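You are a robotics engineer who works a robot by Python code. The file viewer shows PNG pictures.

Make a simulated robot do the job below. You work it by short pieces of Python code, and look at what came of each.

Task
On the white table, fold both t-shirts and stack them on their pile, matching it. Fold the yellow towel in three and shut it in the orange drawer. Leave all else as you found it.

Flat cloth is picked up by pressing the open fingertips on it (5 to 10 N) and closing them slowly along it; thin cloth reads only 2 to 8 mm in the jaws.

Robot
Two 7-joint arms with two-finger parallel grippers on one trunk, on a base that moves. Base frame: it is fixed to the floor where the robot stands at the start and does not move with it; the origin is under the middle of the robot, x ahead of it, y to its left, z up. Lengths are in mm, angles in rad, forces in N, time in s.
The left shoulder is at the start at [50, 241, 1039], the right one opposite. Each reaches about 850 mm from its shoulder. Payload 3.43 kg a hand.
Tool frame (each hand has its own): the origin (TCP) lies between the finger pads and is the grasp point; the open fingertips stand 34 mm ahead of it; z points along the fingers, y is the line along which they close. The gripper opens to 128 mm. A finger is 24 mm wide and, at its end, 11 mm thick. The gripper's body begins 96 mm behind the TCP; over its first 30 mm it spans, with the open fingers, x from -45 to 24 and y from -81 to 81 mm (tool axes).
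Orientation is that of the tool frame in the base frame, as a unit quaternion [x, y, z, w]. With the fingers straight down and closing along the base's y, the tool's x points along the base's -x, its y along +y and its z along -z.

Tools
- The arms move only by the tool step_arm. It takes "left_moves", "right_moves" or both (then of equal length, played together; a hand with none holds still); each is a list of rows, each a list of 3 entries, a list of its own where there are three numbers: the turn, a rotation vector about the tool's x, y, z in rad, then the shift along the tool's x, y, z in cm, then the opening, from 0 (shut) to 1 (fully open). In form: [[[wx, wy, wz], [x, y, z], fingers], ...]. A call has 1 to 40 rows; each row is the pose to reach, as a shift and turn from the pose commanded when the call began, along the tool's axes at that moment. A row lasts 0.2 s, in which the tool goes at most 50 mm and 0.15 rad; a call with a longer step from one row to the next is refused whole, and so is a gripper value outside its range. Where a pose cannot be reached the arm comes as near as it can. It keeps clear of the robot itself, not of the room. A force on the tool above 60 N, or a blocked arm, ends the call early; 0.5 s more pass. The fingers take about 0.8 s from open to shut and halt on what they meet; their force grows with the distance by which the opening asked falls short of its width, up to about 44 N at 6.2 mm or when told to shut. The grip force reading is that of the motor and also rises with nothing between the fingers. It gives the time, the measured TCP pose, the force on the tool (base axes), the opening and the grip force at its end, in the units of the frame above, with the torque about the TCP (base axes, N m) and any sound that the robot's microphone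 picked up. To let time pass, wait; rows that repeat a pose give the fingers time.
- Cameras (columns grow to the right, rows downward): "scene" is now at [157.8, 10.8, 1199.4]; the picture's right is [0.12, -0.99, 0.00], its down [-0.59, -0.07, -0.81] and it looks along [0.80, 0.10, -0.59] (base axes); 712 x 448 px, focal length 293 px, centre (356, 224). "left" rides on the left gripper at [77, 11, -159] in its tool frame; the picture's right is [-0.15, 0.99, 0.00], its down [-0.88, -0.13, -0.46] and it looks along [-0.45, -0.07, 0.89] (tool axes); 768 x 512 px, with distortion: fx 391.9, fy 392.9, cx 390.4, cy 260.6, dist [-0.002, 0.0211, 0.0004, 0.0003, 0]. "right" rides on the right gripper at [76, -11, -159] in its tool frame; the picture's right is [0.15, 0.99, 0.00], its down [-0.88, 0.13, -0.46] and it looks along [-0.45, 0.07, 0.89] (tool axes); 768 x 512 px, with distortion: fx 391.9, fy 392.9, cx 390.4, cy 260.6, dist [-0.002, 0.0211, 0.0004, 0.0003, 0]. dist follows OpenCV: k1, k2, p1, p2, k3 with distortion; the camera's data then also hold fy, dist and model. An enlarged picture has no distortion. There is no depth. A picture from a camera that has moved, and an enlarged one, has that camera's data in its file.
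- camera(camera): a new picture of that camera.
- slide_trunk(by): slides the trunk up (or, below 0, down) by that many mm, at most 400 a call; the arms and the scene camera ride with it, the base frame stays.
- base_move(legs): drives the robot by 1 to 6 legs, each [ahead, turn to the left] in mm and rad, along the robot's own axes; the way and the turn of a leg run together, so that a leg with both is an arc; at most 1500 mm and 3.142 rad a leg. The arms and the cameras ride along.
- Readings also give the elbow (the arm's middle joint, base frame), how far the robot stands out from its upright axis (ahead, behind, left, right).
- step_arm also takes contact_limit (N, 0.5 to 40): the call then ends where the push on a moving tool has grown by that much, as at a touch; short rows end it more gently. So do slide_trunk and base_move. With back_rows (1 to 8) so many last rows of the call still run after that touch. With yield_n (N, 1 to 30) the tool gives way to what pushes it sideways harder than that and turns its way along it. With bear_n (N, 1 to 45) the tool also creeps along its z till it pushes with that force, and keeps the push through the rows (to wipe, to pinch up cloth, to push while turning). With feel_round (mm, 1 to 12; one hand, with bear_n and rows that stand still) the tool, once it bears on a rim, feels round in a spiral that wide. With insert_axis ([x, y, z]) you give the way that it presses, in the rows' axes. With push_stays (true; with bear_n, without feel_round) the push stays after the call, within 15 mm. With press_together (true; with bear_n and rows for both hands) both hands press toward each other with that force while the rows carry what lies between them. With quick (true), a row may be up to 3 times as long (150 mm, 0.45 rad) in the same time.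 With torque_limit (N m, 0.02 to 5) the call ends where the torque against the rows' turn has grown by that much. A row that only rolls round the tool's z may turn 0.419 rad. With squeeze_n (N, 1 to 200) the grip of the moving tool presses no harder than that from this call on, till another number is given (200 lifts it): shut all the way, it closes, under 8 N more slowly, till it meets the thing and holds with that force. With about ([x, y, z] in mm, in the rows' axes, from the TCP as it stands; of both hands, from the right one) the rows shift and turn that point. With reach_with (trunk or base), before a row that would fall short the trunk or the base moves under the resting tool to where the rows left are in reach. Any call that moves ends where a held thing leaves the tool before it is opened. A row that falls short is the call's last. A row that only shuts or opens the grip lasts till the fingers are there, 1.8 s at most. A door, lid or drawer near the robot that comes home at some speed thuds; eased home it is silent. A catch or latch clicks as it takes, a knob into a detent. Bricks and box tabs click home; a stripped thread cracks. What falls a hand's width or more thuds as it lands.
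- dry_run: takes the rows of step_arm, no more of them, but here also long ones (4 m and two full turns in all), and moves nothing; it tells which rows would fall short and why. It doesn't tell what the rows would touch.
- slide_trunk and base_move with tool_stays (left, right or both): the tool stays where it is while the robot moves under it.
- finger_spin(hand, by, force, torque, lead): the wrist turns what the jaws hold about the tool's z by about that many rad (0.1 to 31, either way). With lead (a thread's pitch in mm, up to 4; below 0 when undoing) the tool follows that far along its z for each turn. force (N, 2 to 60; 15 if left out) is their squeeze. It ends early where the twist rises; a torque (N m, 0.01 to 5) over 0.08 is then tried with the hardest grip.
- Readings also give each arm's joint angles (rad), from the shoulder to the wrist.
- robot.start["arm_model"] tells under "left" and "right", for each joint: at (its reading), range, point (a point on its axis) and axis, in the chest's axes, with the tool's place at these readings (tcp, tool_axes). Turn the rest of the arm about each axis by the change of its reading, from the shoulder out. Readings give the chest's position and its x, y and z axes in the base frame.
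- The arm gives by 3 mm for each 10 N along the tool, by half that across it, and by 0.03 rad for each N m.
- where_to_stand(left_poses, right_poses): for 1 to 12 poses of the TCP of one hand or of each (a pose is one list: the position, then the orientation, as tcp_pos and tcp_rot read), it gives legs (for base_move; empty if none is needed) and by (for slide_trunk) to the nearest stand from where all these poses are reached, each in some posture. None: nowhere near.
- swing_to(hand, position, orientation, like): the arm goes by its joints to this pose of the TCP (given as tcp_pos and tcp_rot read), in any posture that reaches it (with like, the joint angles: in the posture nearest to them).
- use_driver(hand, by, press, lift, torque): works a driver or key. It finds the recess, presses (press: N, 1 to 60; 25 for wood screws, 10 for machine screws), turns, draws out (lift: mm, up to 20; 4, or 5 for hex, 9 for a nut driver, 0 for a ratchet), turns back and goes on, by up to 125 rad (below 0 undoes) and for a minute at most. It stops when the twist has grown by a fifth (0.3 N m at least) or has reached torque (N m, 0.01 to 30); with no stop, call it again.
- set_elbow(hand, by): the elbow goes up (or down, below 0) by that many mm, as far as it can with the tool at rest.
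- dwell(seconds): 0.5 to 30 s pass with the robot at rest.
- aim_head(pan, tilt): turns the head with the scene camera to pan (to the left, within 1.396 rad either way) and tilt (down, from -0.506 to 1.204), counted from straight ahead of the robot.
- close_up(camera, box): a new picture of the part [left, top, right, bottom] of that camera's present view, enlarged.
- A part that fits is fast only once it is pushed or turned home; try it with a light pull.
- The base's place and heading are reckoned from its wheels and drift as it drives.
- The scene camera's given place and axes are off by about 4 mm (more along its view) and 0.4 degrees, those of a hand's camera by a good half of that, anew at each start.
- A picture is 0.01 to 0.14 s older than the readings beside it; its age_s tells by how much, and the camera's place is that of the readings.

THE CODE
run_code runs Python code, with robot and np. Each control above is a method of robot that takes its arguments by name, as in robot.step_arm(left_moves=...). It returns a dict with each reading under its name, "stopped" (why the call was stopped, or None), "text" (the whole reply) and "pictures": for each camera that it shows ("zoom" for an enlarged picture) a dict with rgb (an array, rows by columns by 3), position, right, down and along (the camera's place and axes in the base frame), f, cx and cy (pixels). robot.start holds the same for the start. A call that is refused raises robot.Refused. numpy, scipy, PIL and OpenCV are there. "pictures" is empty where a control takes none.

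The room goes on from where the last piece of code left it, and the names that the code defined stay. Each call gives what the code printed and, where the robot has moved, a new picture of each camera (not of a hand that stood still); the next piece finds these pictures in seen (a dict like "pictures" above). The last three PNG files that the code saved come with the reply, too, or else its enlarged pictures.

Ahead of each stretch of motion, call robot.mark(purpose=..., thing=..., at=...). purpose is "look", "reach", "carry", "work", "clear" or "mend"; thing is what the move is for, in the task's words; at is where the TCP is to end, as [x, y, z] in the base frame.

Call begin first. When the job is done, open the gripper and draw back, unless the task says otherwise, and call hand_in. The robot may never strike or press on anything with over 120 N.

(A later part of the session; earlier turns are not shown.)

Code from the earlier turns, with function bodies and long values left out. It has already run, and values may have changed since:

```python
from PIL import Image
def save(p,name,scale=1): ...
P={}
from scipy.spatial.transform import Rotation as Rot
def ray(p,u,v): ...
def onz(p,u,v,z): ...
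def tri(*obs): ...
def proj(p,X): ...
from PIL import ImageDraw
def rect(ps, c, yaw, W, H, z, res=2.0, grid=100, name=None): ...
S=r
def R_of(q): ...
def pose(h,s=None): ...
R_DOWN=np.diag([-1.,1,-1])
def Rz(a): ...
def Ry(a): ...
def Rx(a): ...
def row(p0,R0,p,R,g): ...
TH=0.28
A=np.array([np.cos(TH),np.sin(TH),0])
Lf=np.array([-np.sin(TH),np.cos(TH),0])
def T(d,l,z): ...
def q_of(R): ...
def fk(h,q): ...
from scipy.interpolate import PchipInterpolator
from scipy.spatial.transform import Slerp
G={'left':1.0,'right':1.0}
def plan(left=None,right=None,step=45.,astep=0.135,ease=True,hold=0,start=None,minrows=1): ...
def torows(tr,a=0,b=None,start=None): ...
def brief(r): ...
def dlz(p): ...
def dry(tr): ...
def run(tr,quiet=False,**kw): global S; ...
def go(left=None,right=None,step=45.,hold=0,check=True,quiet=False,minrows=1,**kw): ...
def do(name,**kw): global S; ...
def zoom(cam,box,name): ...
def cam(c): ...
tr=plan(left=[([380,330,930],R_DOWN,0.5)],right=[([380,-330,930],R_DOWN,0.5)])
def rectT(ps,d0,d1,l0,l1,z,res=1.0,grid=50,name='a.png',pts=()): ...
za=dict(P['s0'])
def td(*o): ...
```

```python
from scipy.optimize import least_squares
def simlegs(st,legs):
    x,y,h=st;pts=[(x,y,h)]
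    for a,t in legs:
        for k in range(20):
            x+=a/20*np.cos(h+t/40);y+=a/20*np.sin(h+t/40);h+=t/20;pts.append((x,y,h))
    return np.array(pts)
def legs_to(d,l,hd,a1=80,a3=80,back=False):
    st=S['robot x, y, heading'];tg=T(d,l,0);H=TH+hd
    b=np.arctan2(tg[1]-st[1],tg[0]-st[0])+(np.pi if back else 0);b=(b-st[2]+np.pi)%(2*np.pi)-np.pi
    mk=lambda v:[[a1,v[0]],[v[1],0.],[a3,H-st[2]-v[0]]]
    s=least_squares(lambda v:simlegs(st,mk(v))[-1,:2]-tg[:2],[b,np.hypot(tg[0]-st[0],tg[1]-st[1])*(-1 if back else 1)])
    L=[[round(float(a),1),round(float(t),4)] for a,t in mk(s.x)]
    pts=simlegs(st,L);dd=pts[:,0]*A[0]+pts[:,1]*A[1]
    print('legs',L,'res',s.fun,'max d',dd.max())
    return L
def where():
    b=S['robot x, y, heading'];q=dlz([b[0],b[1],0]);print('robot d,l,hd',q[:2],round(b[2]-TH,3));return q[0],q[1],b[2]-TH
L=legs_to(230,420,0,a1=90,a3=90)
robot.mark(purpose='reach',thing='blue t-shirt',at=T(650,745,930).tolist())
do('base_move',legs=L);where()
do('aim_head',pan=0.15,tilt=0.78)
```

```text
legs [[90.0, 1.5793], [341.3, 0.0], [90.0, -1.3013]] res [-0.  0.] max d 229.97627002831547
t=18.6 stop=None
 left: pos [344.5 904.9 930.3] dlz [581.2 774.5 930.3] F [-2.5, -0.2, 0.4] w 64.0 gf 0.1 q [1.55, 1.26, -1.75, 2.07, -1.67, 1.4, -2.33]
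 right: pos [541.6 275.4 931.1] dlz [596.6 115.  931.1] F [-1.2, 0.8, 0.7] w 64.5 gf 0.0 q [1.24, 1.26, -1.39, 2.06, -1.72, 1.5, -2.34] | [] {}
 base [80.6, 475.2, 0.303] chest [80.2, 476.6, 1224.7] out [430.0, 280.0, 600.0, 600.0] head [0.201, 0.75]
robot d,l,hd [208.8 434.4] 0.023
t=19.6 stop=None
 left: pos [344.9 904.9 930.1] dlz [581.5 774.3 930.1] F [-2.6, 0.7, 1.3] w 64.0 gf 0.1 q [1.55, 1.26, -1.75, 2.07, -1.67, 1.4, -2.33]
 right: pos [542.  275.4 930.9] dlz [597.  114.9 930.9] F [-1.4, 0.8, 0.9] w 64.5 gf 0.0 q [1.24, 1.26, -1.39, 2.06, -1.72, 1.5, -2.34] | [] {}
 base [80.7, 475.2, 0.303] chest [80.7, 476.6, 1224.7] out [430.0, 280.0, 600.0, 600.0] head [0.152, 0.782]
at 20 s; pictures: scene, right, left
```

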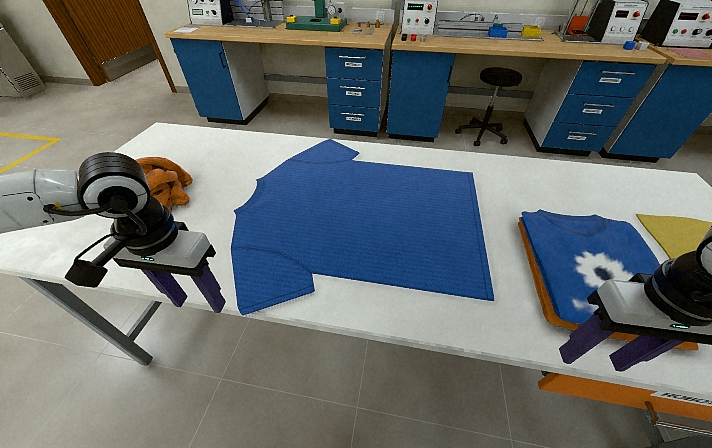

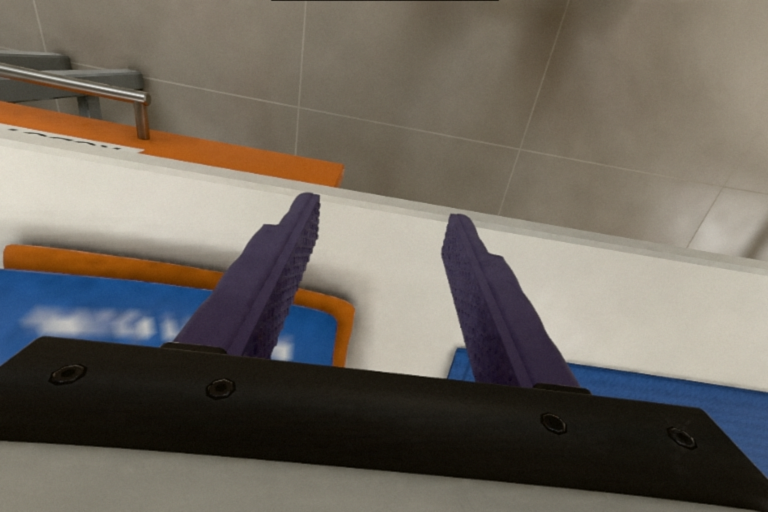

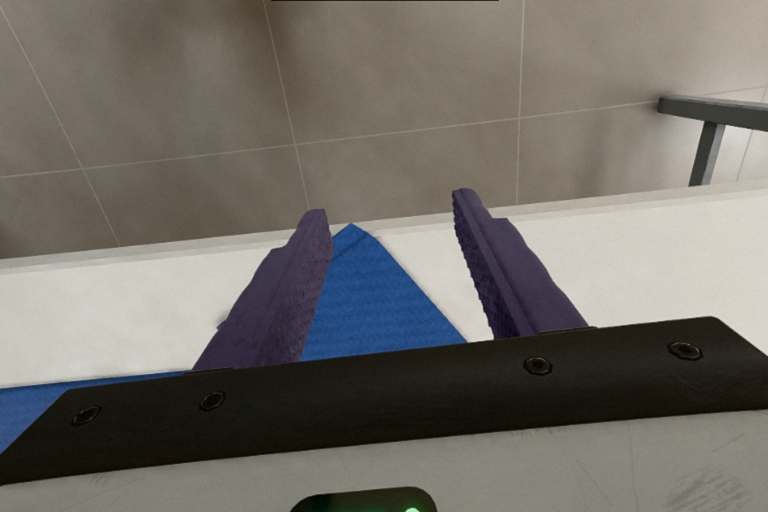

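```python
P['s5']=seen['scene'];P['l5']=seen['left'];P['r5']=seen['right']
P['z5a']=zoom('scene',[215,130,375,230],'b.png')
P['z5b']=zoom('scene',[215,220,375,325],'c.png')
P['z5c']=zoom('scene',[350,150,520,310],'d.png')
P['z5d']=zoom('scene',[215,220,335,325],'c.png')
import os; os.remove('d.png')
rectT([P['s5'],P['z5c'],P['z5a'],P['z5b']],550,1420,50,1050,800,1.0,name='a.png')
td((P['l5'],351,224),(P['s5'],243,315))
td((P['r5'],457,348),(P['s5'],493.5,300))
```

```text
[616.5 738.5 801.4] [0.7, 0.7]
[754.4 208.9 790.7] [1.1, 1.1]
at 20 s; pictures: b.png, c.png, a.png
```

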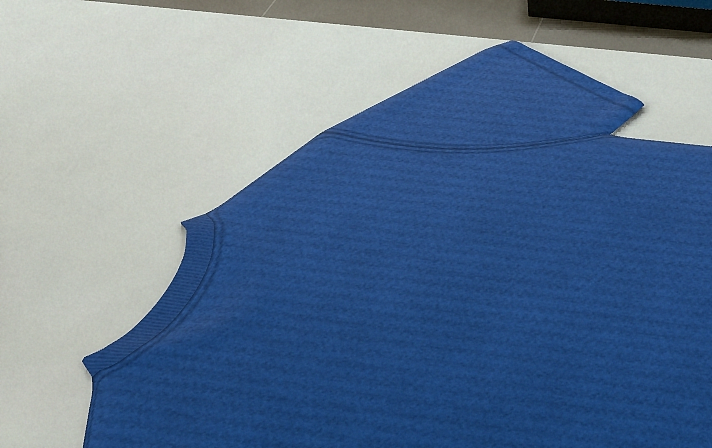

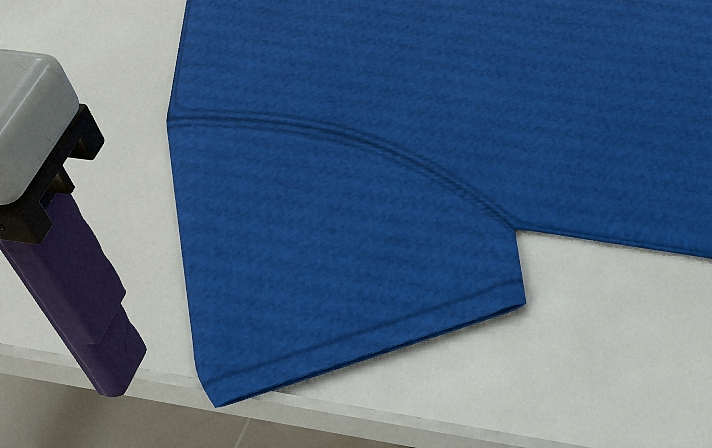

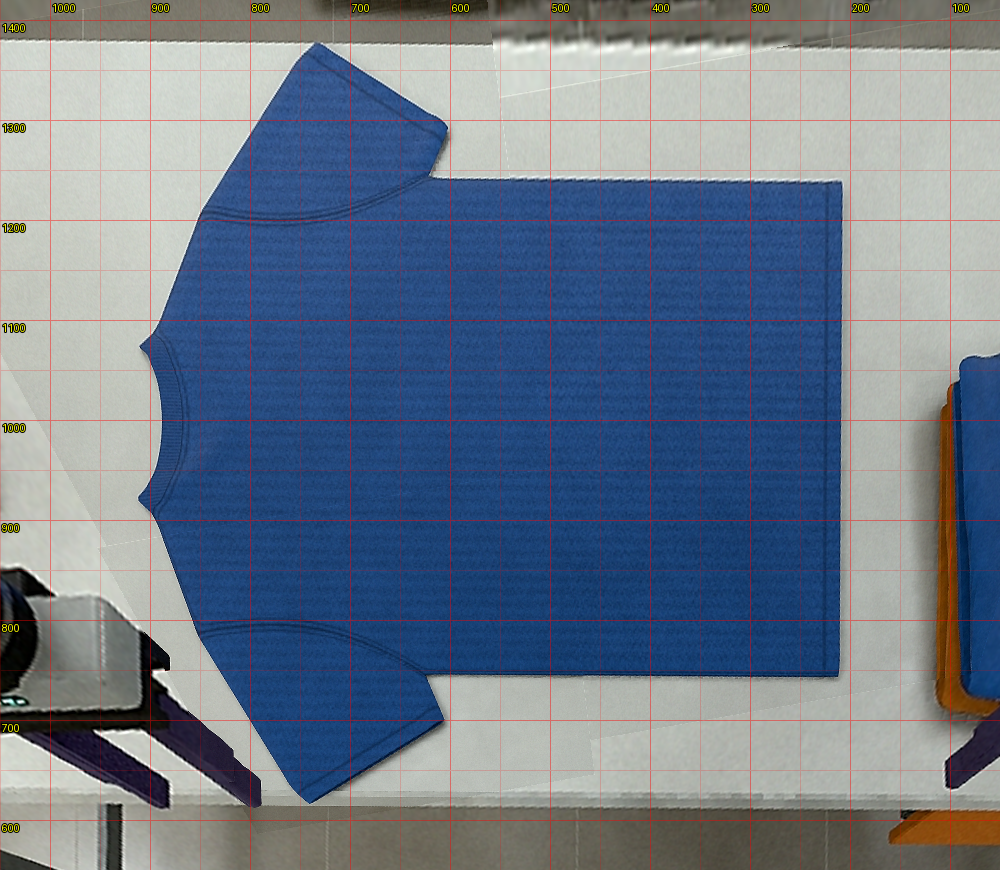

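```python
def RT(yaw=0,pitch=0,roll=0):
    # yaw about vertical (table frame), then lean: pitch>0 fingers point to +d, roll>0 fingers point to +l
    return Rz(TH)@Rx(roll)@Ry(-pitch)@Rz(yaw)@R_DOWN
def W(d,l,z,R=None,g=None):
    # waypoint given by the FINGERTIP place
    return (T(d,l,z)-34*R[:,2],R,g)
def tip(h):
    p,R=pose(h); return dlz(p+34*R[:,2])
RL=RT(np.pi/2);RR=RT(-np.pi/2)
g=42/128
trL=[W(650,750,870,RT(1.2),g),W(663,737,812,RL,g)]
trR=[W(745,215,870,RT(-1.2),g),W(778,236,812,RR,g)]
print(dry(plan(left=trL+[W(495,737,815,RL,0),W(670,737,940,RL,0),W(835,737,815,RL,0)],right=trR+[W(606,236,815,RR,0),W(670,236,860,RR,0),W(730,236,815,RR,0)])))
robot.mark(purpose='reach',thing='blue t-shirt',at=trL[-1][0].tolist())
go(left=trL,right=trR)
```

```text
every row is in reach
t=22.8 stop=None
 left: pos [433.5 891.6 845.6] dlz [663.  737.1 845.6] F [-1.6, -1.4, -0.4] w 40.9 gf 0.0 q [1.37, 0.93, -1.75, 1.68, -1.74, 1.25, -0.81]
 right: pos [681.9 441.8 845.7] dlz [777.4 236.1 845.7] F [-0.9, -0.1, 1.3] w 42.4 gf 0.1 q [1.19, 0.5, -1.37, 1.14, -1.87, 1.45, -0.92] | [] {"left joints allow a turn about the tool's z of": [2.094, -3.84], "right joints allow a turn about the tool's z of": [4.014, -2.094]}
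at 23 s; pictures: scene, right, left
```

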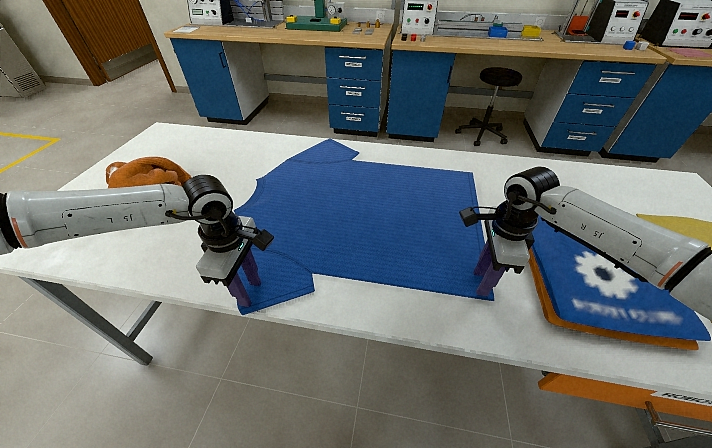

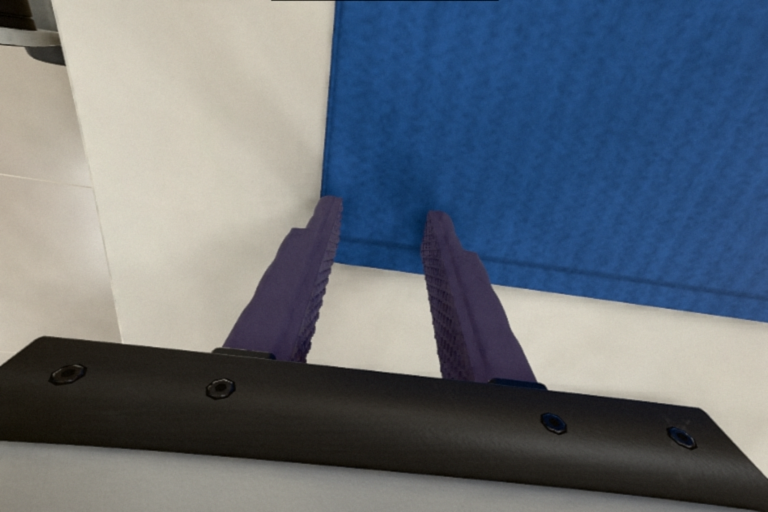

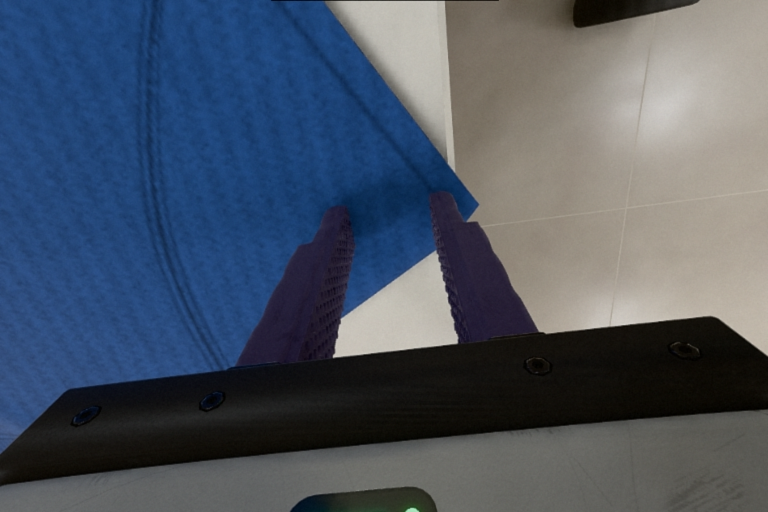

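```python
def still(hs,gs):
    return {h+'_moves':[[[0,0,0],[0,0,0],float(G[h] if x is None else x*G[h])] for x in gs] for h in hs}
S=robot.step_arm(**still(['left','right'],[None]*5),bear_n=7); brief(S); print(S['text'][-300:]); print(tip('left'),tip('right'))
```

```text
t=24.1 stop=None
 left: pos [433.5 891.7 836.2] dlz [663.  737.2 836.2] F [-3.3, 1.7, 9.2] w 40.9 gf 0.1 q [1.35, 0.92, -1.75, 1.66, -1.75, 1.23, -0.81]
 right: pos [682.  441.2 839.2] dlz [777.4 235.5 839.2] F [-0.5, 1.0, 1.7] w 42.4 gf 0.0 q [1.18, 0.5, -1.37, 1.13, -1.88, 1.44, -0.93] | [] {'left_mean force': [-2.12, 0.19, 2.3], 'right_mean force': [-0.61, 0.59, 1.53], "left joints allow a turn about the tool's z of": [2.094, -3.84], "right joints allow a turn about the tool's z of": [4.014, -2.094]}
.014, -2.094]
trunk travel left (down, up): [-396.0, 5.0]
robot x, y, heading: [80.6, 475.2, 0.303]
stands out: [630.0, 280.0, 540.0, 440.0]
chest position: [80.0, 476.1, 1224.4]
chest axes: [[0.9544, 0.2986, 0.0008], [-0.2986, 0.9544, 0.0004], [-0.0006, -0.0006, 1.0]]
head pan, tilt: [0.152, 0.782]
[663.1 737.2 802.2] [777.3 235.7 805.2]
at 24 s; pictures: scene, right, left
```

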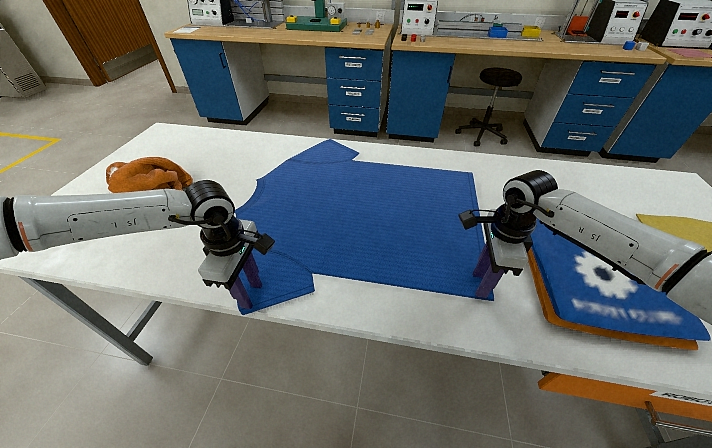

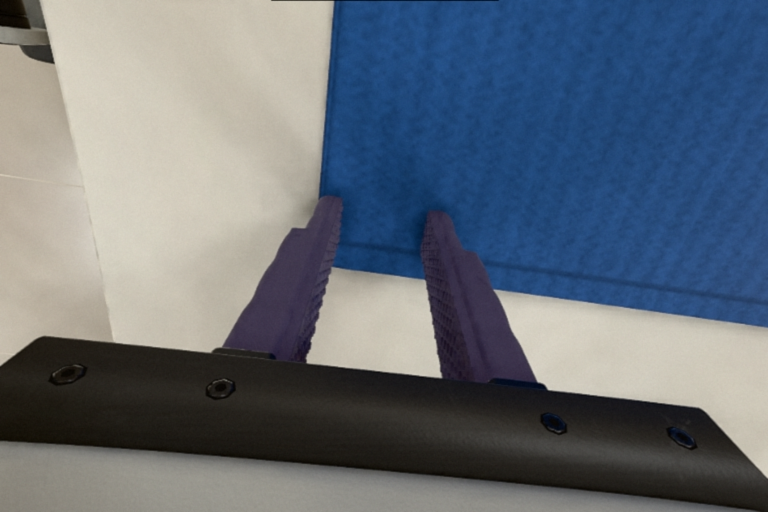

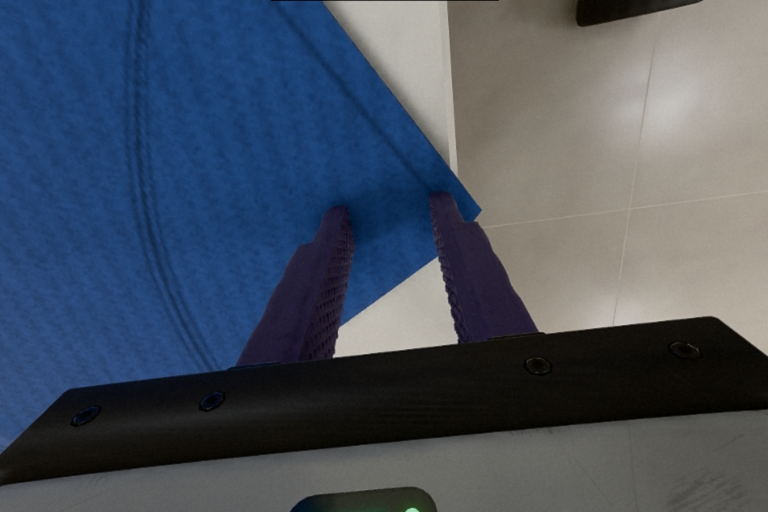

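```python
robot.mark(purpose='work',thing='blue t-shirt',at=T(663,737,836).tolist())
S=robot.step_arm(**still(['left','right'],[None]*4+[.87,.75,.62,.5,.37,.25,.12,0,0,0]),bear_n=7); G.update(left=0,right=0); brief(S); print(tip('left'),tip('right'))
```

```text
t=33.5 stop=None
 left: pos [434.3 891.4 836.3] dlz [663.7 736.7 836.3] F [-1.0, -0.6, 7.2] w 4.8 gf 6.6 q [1.34, 0.92, -1.74, 1.66, -1.75, 1.23, -0.81]
 right: pos [682.2 442.2 835.7] dlz [777.8 236.4 835.7] F [-0.3, 0.7, 6.5] w 4.6 gf 7.8 q [1.18, 0.49, -1.37, 1.13, -1.88, 1.42, -0.93] | [] {'left_mean force': [-0.91, -0.37, 6.89], 'right_mean force': [-0.28, 0.99, 6.52], "left joints allow a turn about the tool's z of": [2.094, -3.84], "right joints allow a turn about the tool's z of": [4.014, -2.094]}
[663.9 736.6 802.3] [778.  236.6 801.7]
at 34 s; pictures: scene, right, left
```

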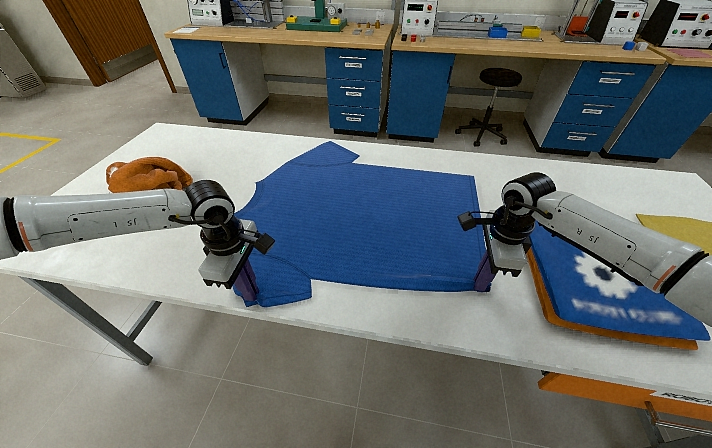

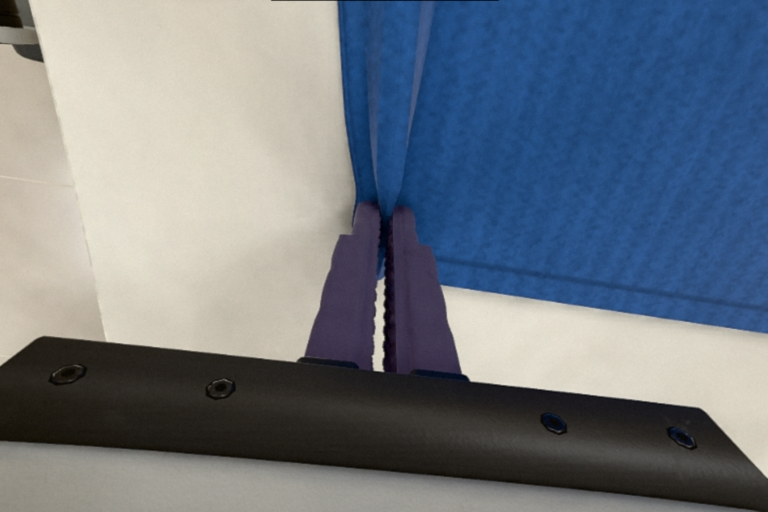

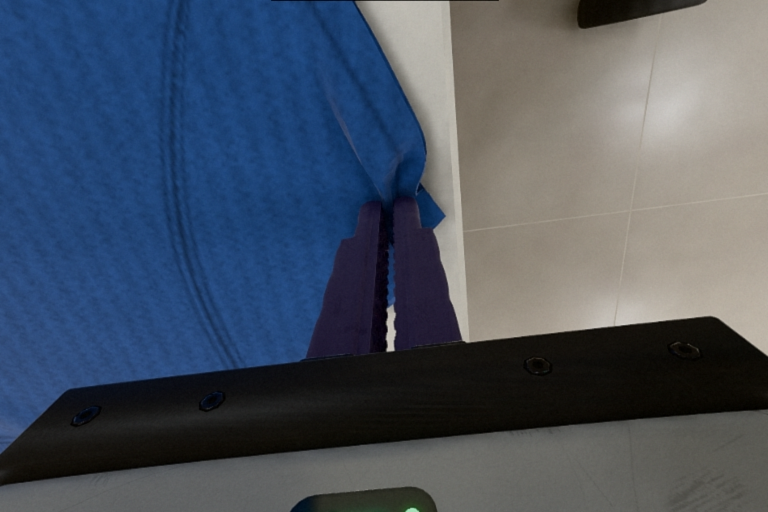

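```python
robot.mark(purpose='work',thing='blue t-shirt',at=T(495,737,852).tolist())
go(left=[W(650,737,815,RL,0),W(495,737,818,RL,0)],right=[W(764,236,815,RR,0),W(609,236,818,RR,0)],step=30)
p=cam('scene'); rectT([p],450,1420,50,1050,803,1.0,name='a.png')
```

```text
t=35.4 stop=None
 left: pos [271.5 845.1 847.9] dlz [494.5 737.2 847.9] F [-2.1, 0.2, -2.6] w 4.8 gf 6.2 q [1.26, 1.3, -1.8, 2.3, -2.0, 1.25, -0.51]
 right: pos [519.1 395.4 849. ] dlz [608.2 236.5 849. ] F [0.9, 0.5, 0.6] w 4.4 gf 7.7 q [1.05, 0.86, -1.41, 1.96, -1.97, 1.49, -0.45] | [] {"left joints allow a turn about the tool's z of": [2.443, -3.491], "right joints allow a turn about the tool's z of": [3.84, -2.618]}
at 36 s; pictures: scene, right, left, a.png
```

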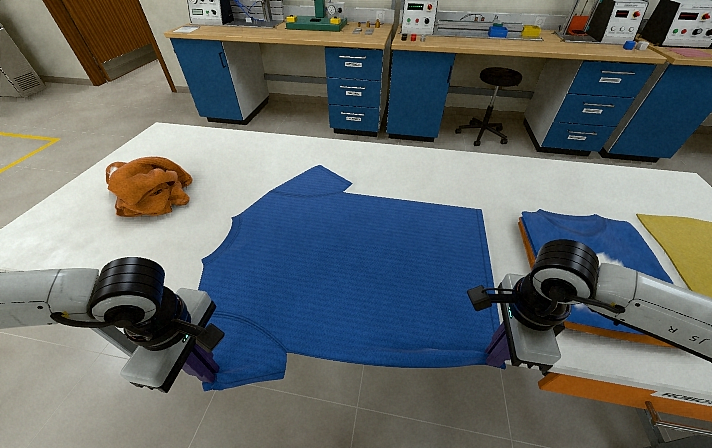

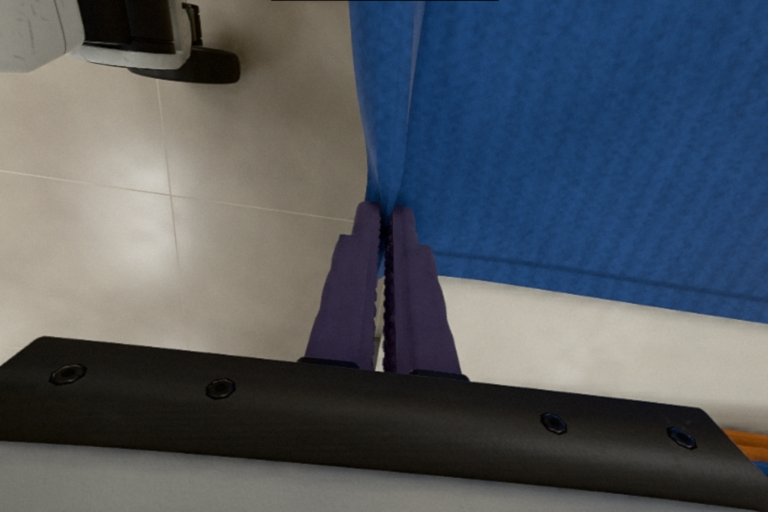

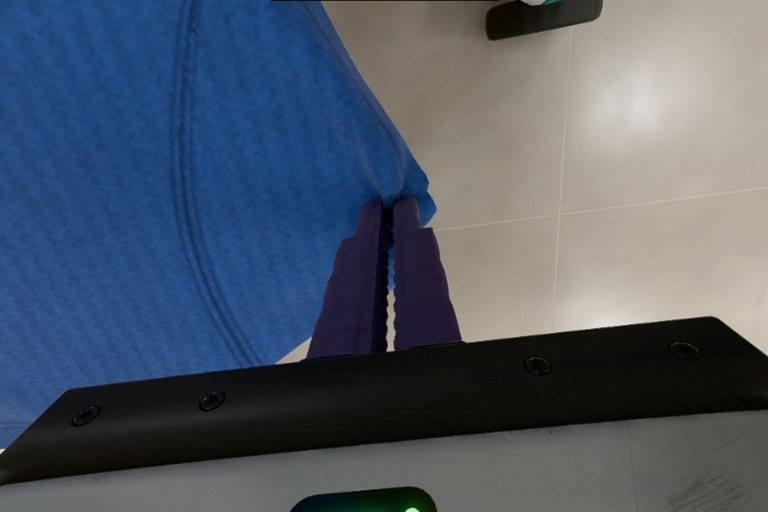

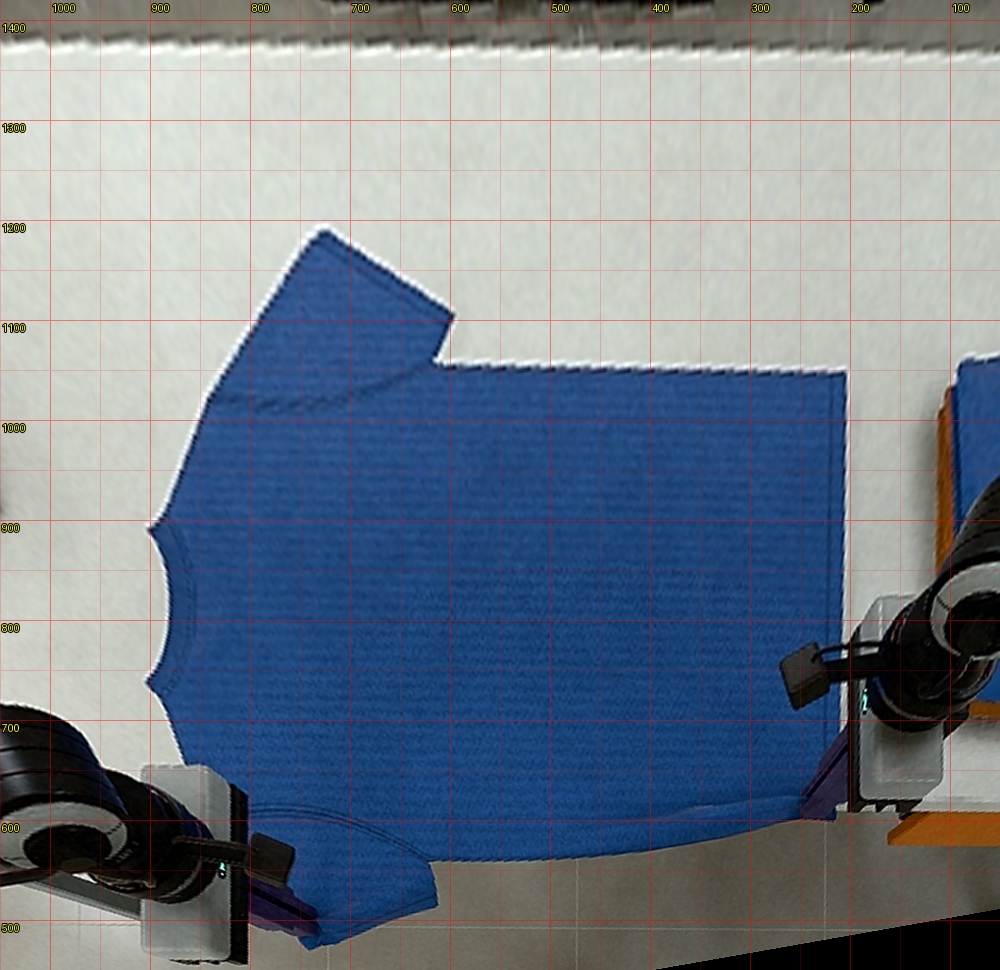

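```python
def arc(a,b,h,z0,z1,n,yaw,p0=0,p1=0,r0=0,r1=0,g=0):
    a=np.array(a,float);b=np.array(b,float);out=[]
    for i in range(1,n+1):
        t=i/n;th=np.pi*t;u=0.5*(0.5-0.5*np.cos(th))+0.5*t
        q=a+(b-a)*u;z=z0+(z1-z0)*u+h*np.sin(th)
        y=yaw if np.isscalar(yaw) else yaw[0]+(yaw[1]-yaw[0])*t
        out.append(W(q[0],q[1],z,RT(y,p0+(p1-p0)*t,r0+(r1-r0)*t),g))
    return out
aL=arc((494,737),(846,733),130,814,822,8,np.pi/2,0,0.05)
aR=arc((608,236),(718,236),36,815,820,8,-np.pi/2,0,-0.35)
robot.mark(purpose='work',thing='blue t-shirt',at=aL[-1][0].tolist())
go(left=aL,right=aR,step=32)
p=cam('scene'); rectT([p],550,1250,100,1000,803,1.0,name='a.png')
```

```text
t=39.7 stop=None
 left: pos [608.3 937.9 856.9] dlz [843.8 733.3 856.9] F [-1.9, -1.2, 0.0] w 4.8 gf 7.0 q [1.35, 0.36, -1.6, 0.6, -1.61, 1.29, -1.35]
 right: pos [636.4 428.4 852.3] dlz [730.  235.8 852.3] F [-2.9, -1.1, 2.7] w 4.4 gf 7.1 q [1.22, 0.38, -1.38, 0.89, -1.68, 1.71, -1.05] | [] {"left joints allow a turn about the tool's z of": [1.571, -4.363], "right joints allow a turn about the tool's z of": [4.014, -1.92]}
at 40 s; pictures: scene, right, left, a.png
```

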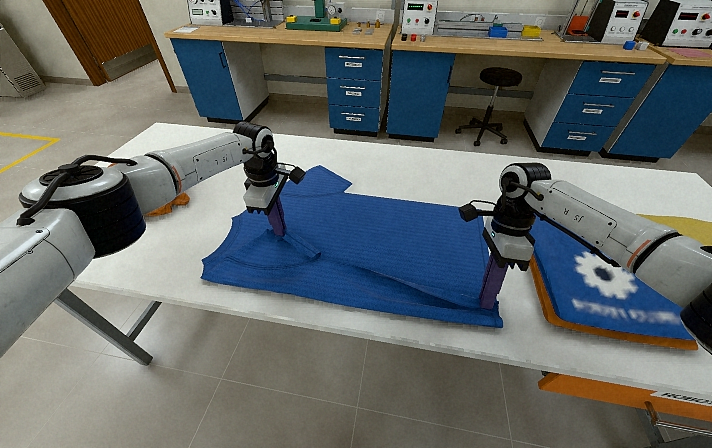

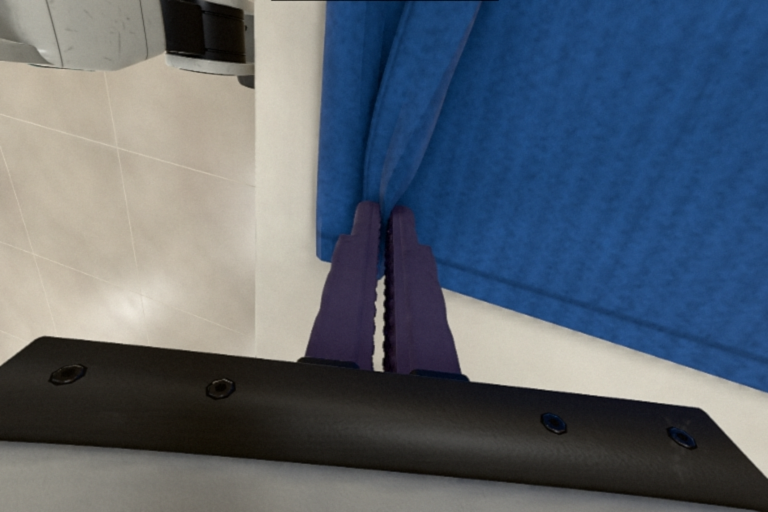

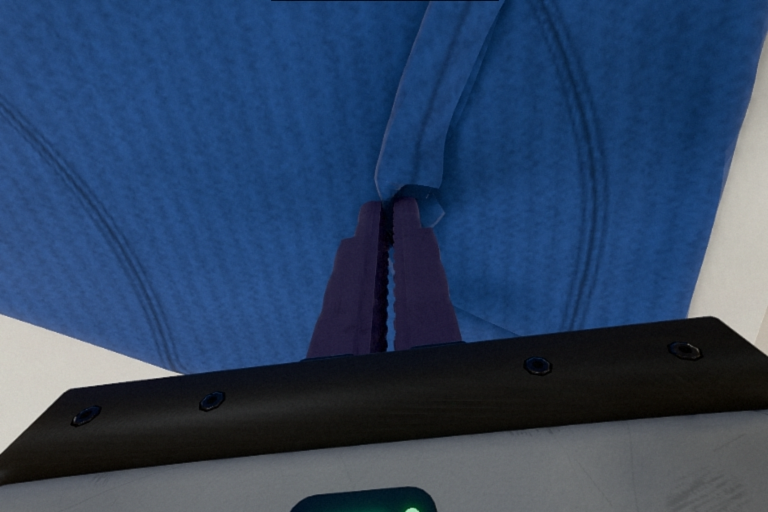

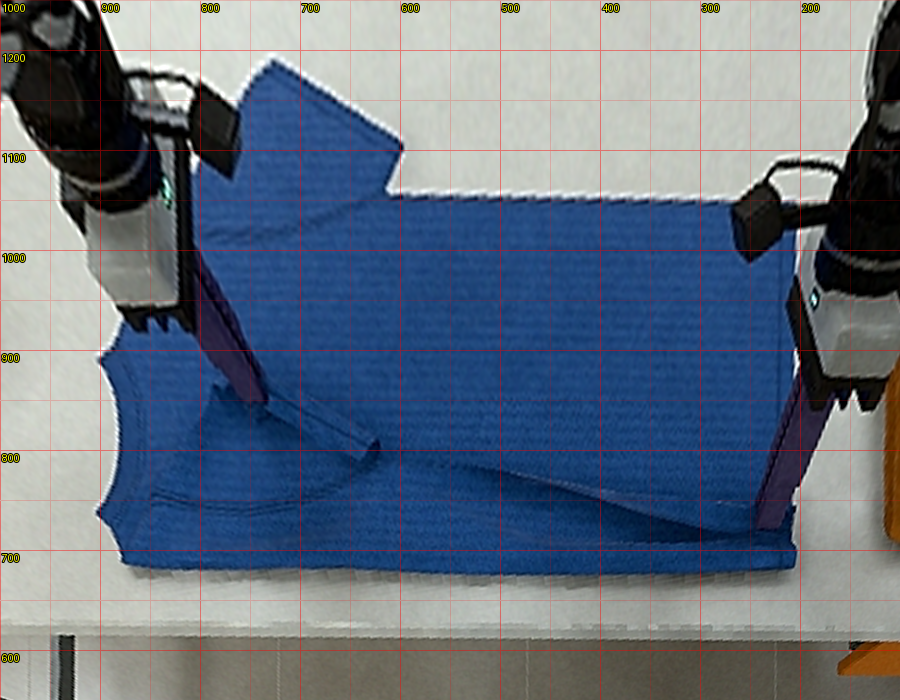

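```python
def opn(**gs):
    global S
    S=robot.step_arm(**{h+'_moves':[[[0,0,0],[0,0,0],float(g)]] for h,g in gs.items()}); G.update(gs)
robot.mark(purpose='clear',thing='blue t-shirt',at=T(880,733,930).tolist())
wl=[W(885,733,822,RT(np.pi/2,0.25),.3),W(905,733,830,RT(np.pi/2,0.33),.3),W(880,735,900,RT(np.pi/2,0.2),.3)]
wr=[W(765,236,818,RT(-np.pi/2,-0.1),.3),W(795,236,826,RT(-np.pi/2,0),.3),W(800,236,900,RT(-np.pi/2,0),.3)]
print(dry(plan(left=wl,right=wr)))
opn(left=.3,right=.3)
go(left=wl,right=wr,step=28)
p=cam('scene'); rectT([p],550,1250,100,1000,803,1.0,name='a.png'); z=zoom('scene',[190,200,520,340],'b.png')
```

```text
every row is in reach
t=42.8 stop=None
 left: pos [635.9 948.  933.3] dlz [873.1 735.3 933.3] F [0.0, 0.2, -0.2] w 38.9 gf 0.1 q [1.47, 0.46, -1.58, 0.78, -1.65, 1.28, -1.26]
 right: pos [704.3 448.2 934.3] dlz [800.7 236.1 934.3] F [-1.8, 0.7, -1.3] w 38.4 gf 0.0 q [1.36, 0.48, -1.35, 1.1, -1.79, 1.59, -0.95] | [] {"left joints allow a turn about the tool's z of": [1.745, -4.189], "right joints allow a turn about the tool's z of": [4.014, -1.92]}
at 43 s; pictures: scene, right, left, a.png, b.png
```

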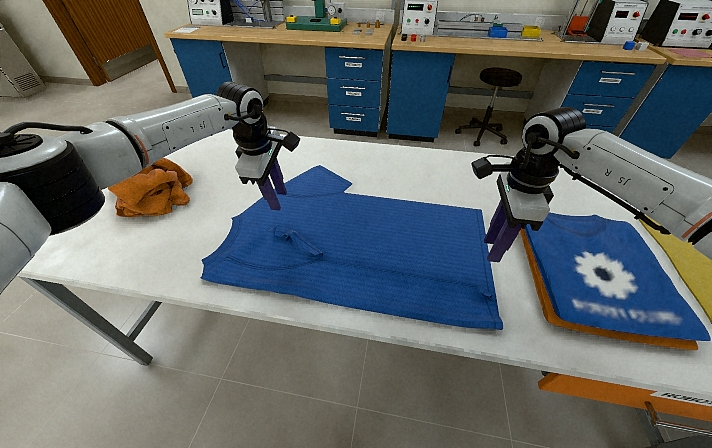

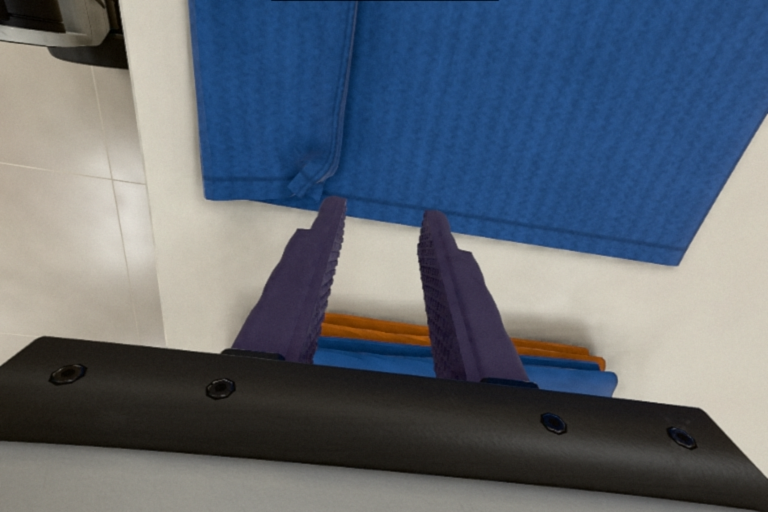

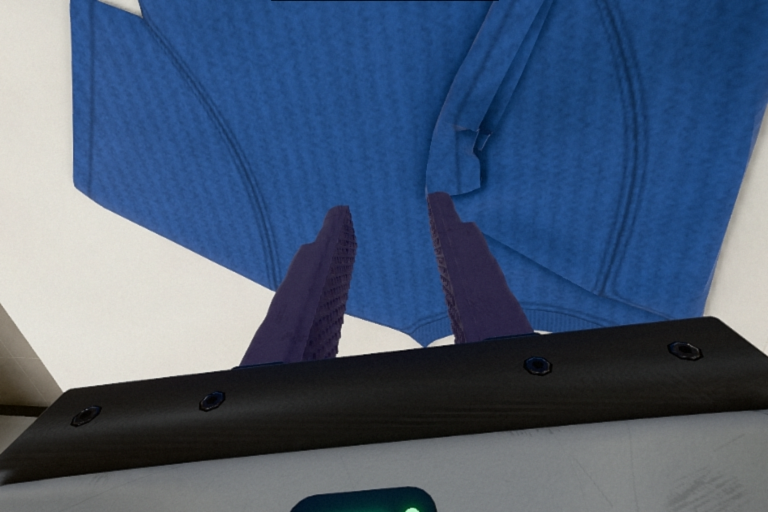

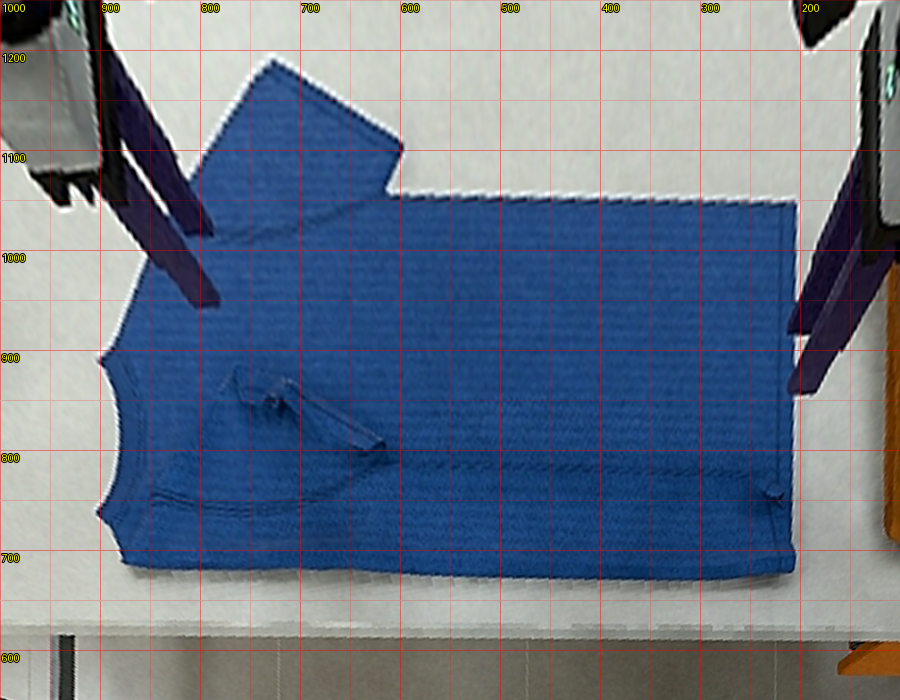

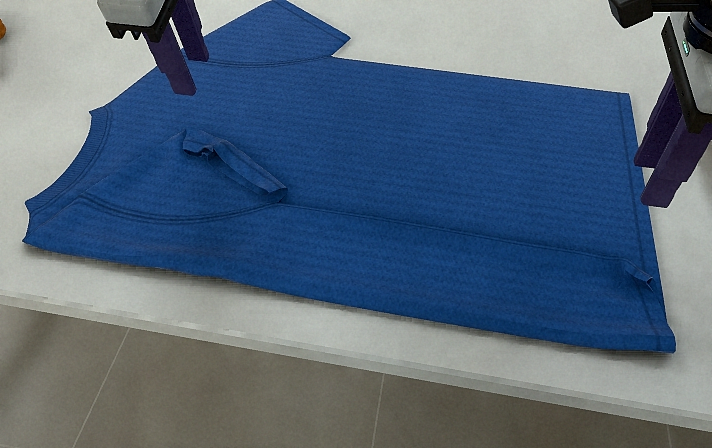

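```python
robot.mark(purpose='reach',thing='blue t-shirt',at=T(1160,722,850).tolist())
do('base_move',legs=[[230,-0.023]]);where()
do('aim_head',pan=0.1,tilt=0.95)
p=cam('scene'); rectT([p],550,1420,100,1000,803,1.0,name='a.png')
```

```text
t=44.8 stop=None
 left: pos [ 869.3 1004.4  933.2] dlz [1113.   725.   933.2] F [-2.3, -0.4, 0.8] w 38.9 gf 0.1 q [1.47, 0.46, -1.58, 0.78, -1.65, 1.28, -1.26]
 right: pos [927.9 503.6 933.4] dlz [1030.9  227.6  933.4] F [-0.7, 0.9, 1.3] w 38.4 gf 0.1 q [1.35, 0.48, -1.35, 1.1, -1.79, 1.59, -0.95] | [] {}
 base [308.0, 546.7, 0.288] chest [305.0, 544.2, 1224.9] out [720.0, 280.0, 420.0, 440.0] head [0.152, 0.782]
robot d,l,hd [447.1 440.3] 0.008
t=45.9 stop=None
 left: pos [ 869.6 1004.6  933.4] dlz [1113.4  725.2  933.4] F [-2.0, 0.9, 1.0] w 38.9 gf 0.1 q [1.47, 0.46, -1.58, 0.78, -1.65, 1.28, -1.26]
 right: pos [928.2 503.5 933.6] dlz [1031.2  227.4  933.6] F [-0.7, 0.8, 1.1] w 38.4 gf 0.1 q [1.35, 0.48, -1.35, 1.1, -1.79, 1.59, -0.95] | [] {}
 base [308.5, 546.9, 0.288] chest [305.2, 544.2, 1224.9] out [720.0, 280.0, 420.0, 440.0] head [0.101, 0.949]
at 46 s; pictures: scene, right, left, a.png
```

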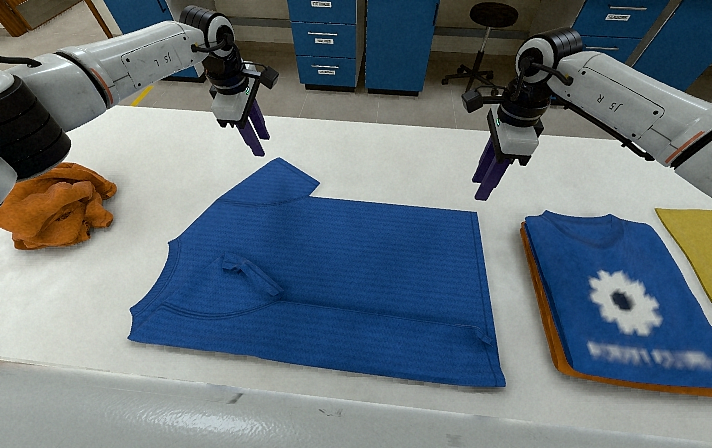

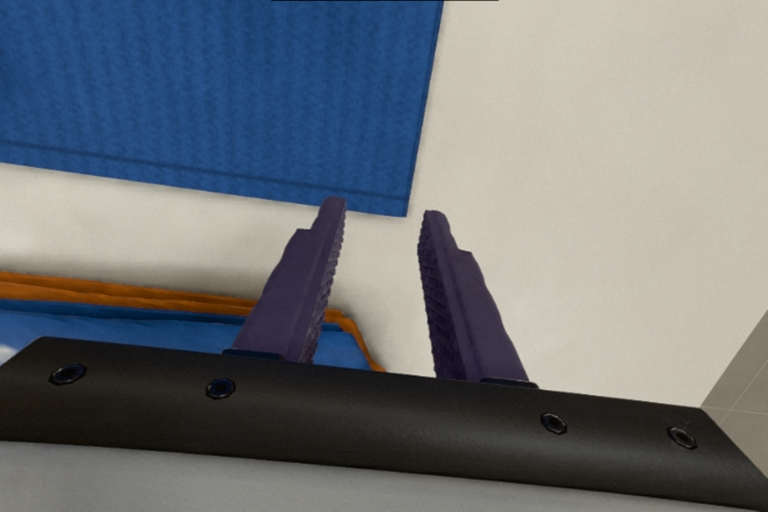

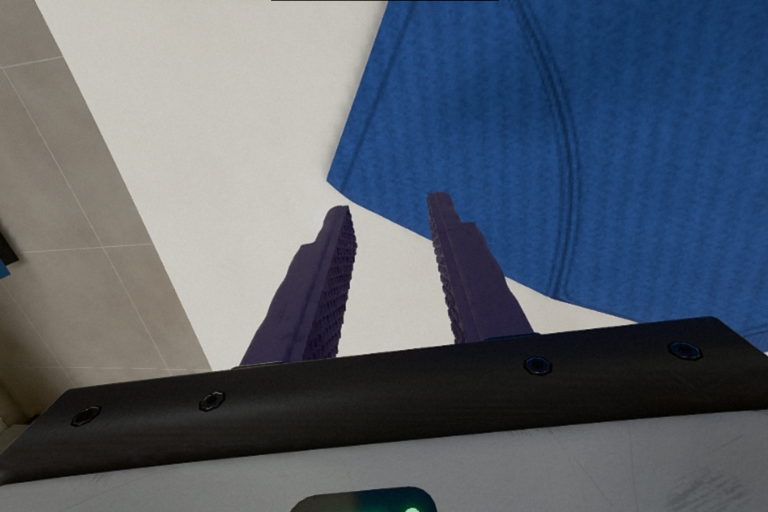

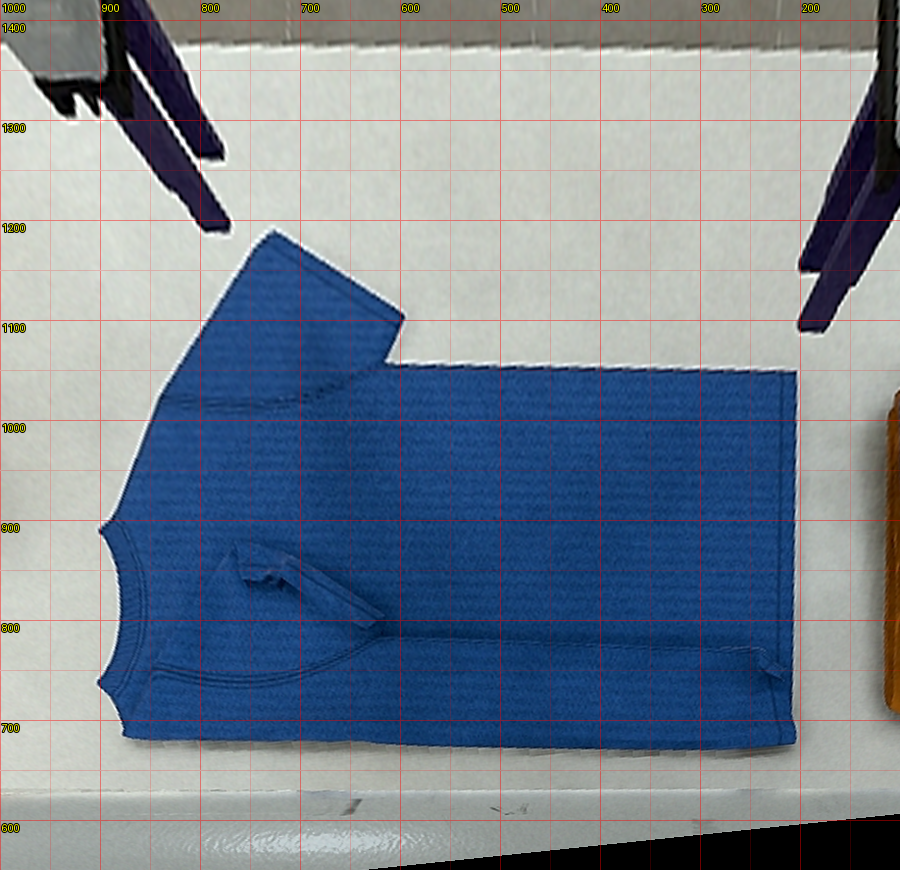

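```python
g=33/128
RL=RT(np.pi,0.38);RR=RT(-np.pi/2)
wl=[W(1150,722,850,RT(2.7,0.35),g),W(1157,721,811,RL,g)]
wr=[W(1024,228,850,RR,g),W(1021,229,807,RR,g)]
aL=arc((1160,721),(762,724),160,812,826,8,np.pi,0.38,0.9)
aR=arc((1021,229),(902,231),36,812,820,8,-np.pi/2,0,0.6)
print(dry(plan(left=wl+aL,right=wr+aR)))
go(left=wl,right=wr,quiet=True)
def press(hs,n=5,f=7):
    global S
    S=robot.step_arm(**still(hs,[None]*n),bear_n=f); print('press',[(tip(h),S[h+'_force']) for h in hs],S['stopped'])
def pinch(hs,n=4,f=7,fr=(.6,.25,0,0)):
    global S
    S=robot.step_arm(**still(hs,[None]*n+list(fr)),bear_n=f)
    for h in hs: G[h]=0
    brief(S); print([tip(h) for h in hs])
robot.mark(purpose='work',thing='blue t-shirt',at=wl[-1][0].tolist())
pinch(['left','right'],n=6)
p=cam('scene'); rectT([p],550,1420,100,1000,803,1.0,name='a.png')
```

```text
left hand would fall short: row 23, 24, 25, 26, 27, 28 (row 23: joint 4 at its end (1 is at the shoulder); short by 17.0 mm and 0.017 rad; another posture of the arm reaches the last pose; with reach_with the robot looks for a place from which the rows are in reach)
t=54.1 stop=None
 left: pos [ 905.2 1010.1  837.9] dlz [1149.1  720.6  837.9] F [-2.8, 0.5, 7.6] w 2.7 gf 32.4 q [1.27, 0.35, -1.54, 0.58, -1.78, 0.93, 0.28]
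 right: pos [917.5 502.6 835.9] dlz [1020.7  229.5  835.9] F [-1.2, 1.0, 6.3] w 2.7 gf 27.5 q [1.2, 0.46, -1.4, 1.04, -1.86, 1.4, -0.98] | [] {'left_mean force': [-2.76, 0.07, 5.26], 'right_mean force': [-0.9, 0.31, 5.78], "left joints allow a turn about the tool's z of": [3.316, -2.618], "right joints allow a turn about the tool's z of": [4.014, -1.92]}
[array([1161.8,  720.5,  806.3]), array([1020.9,  229.7,  801.9])]
at 54 s; pictures: scene, right, left, a.png
```

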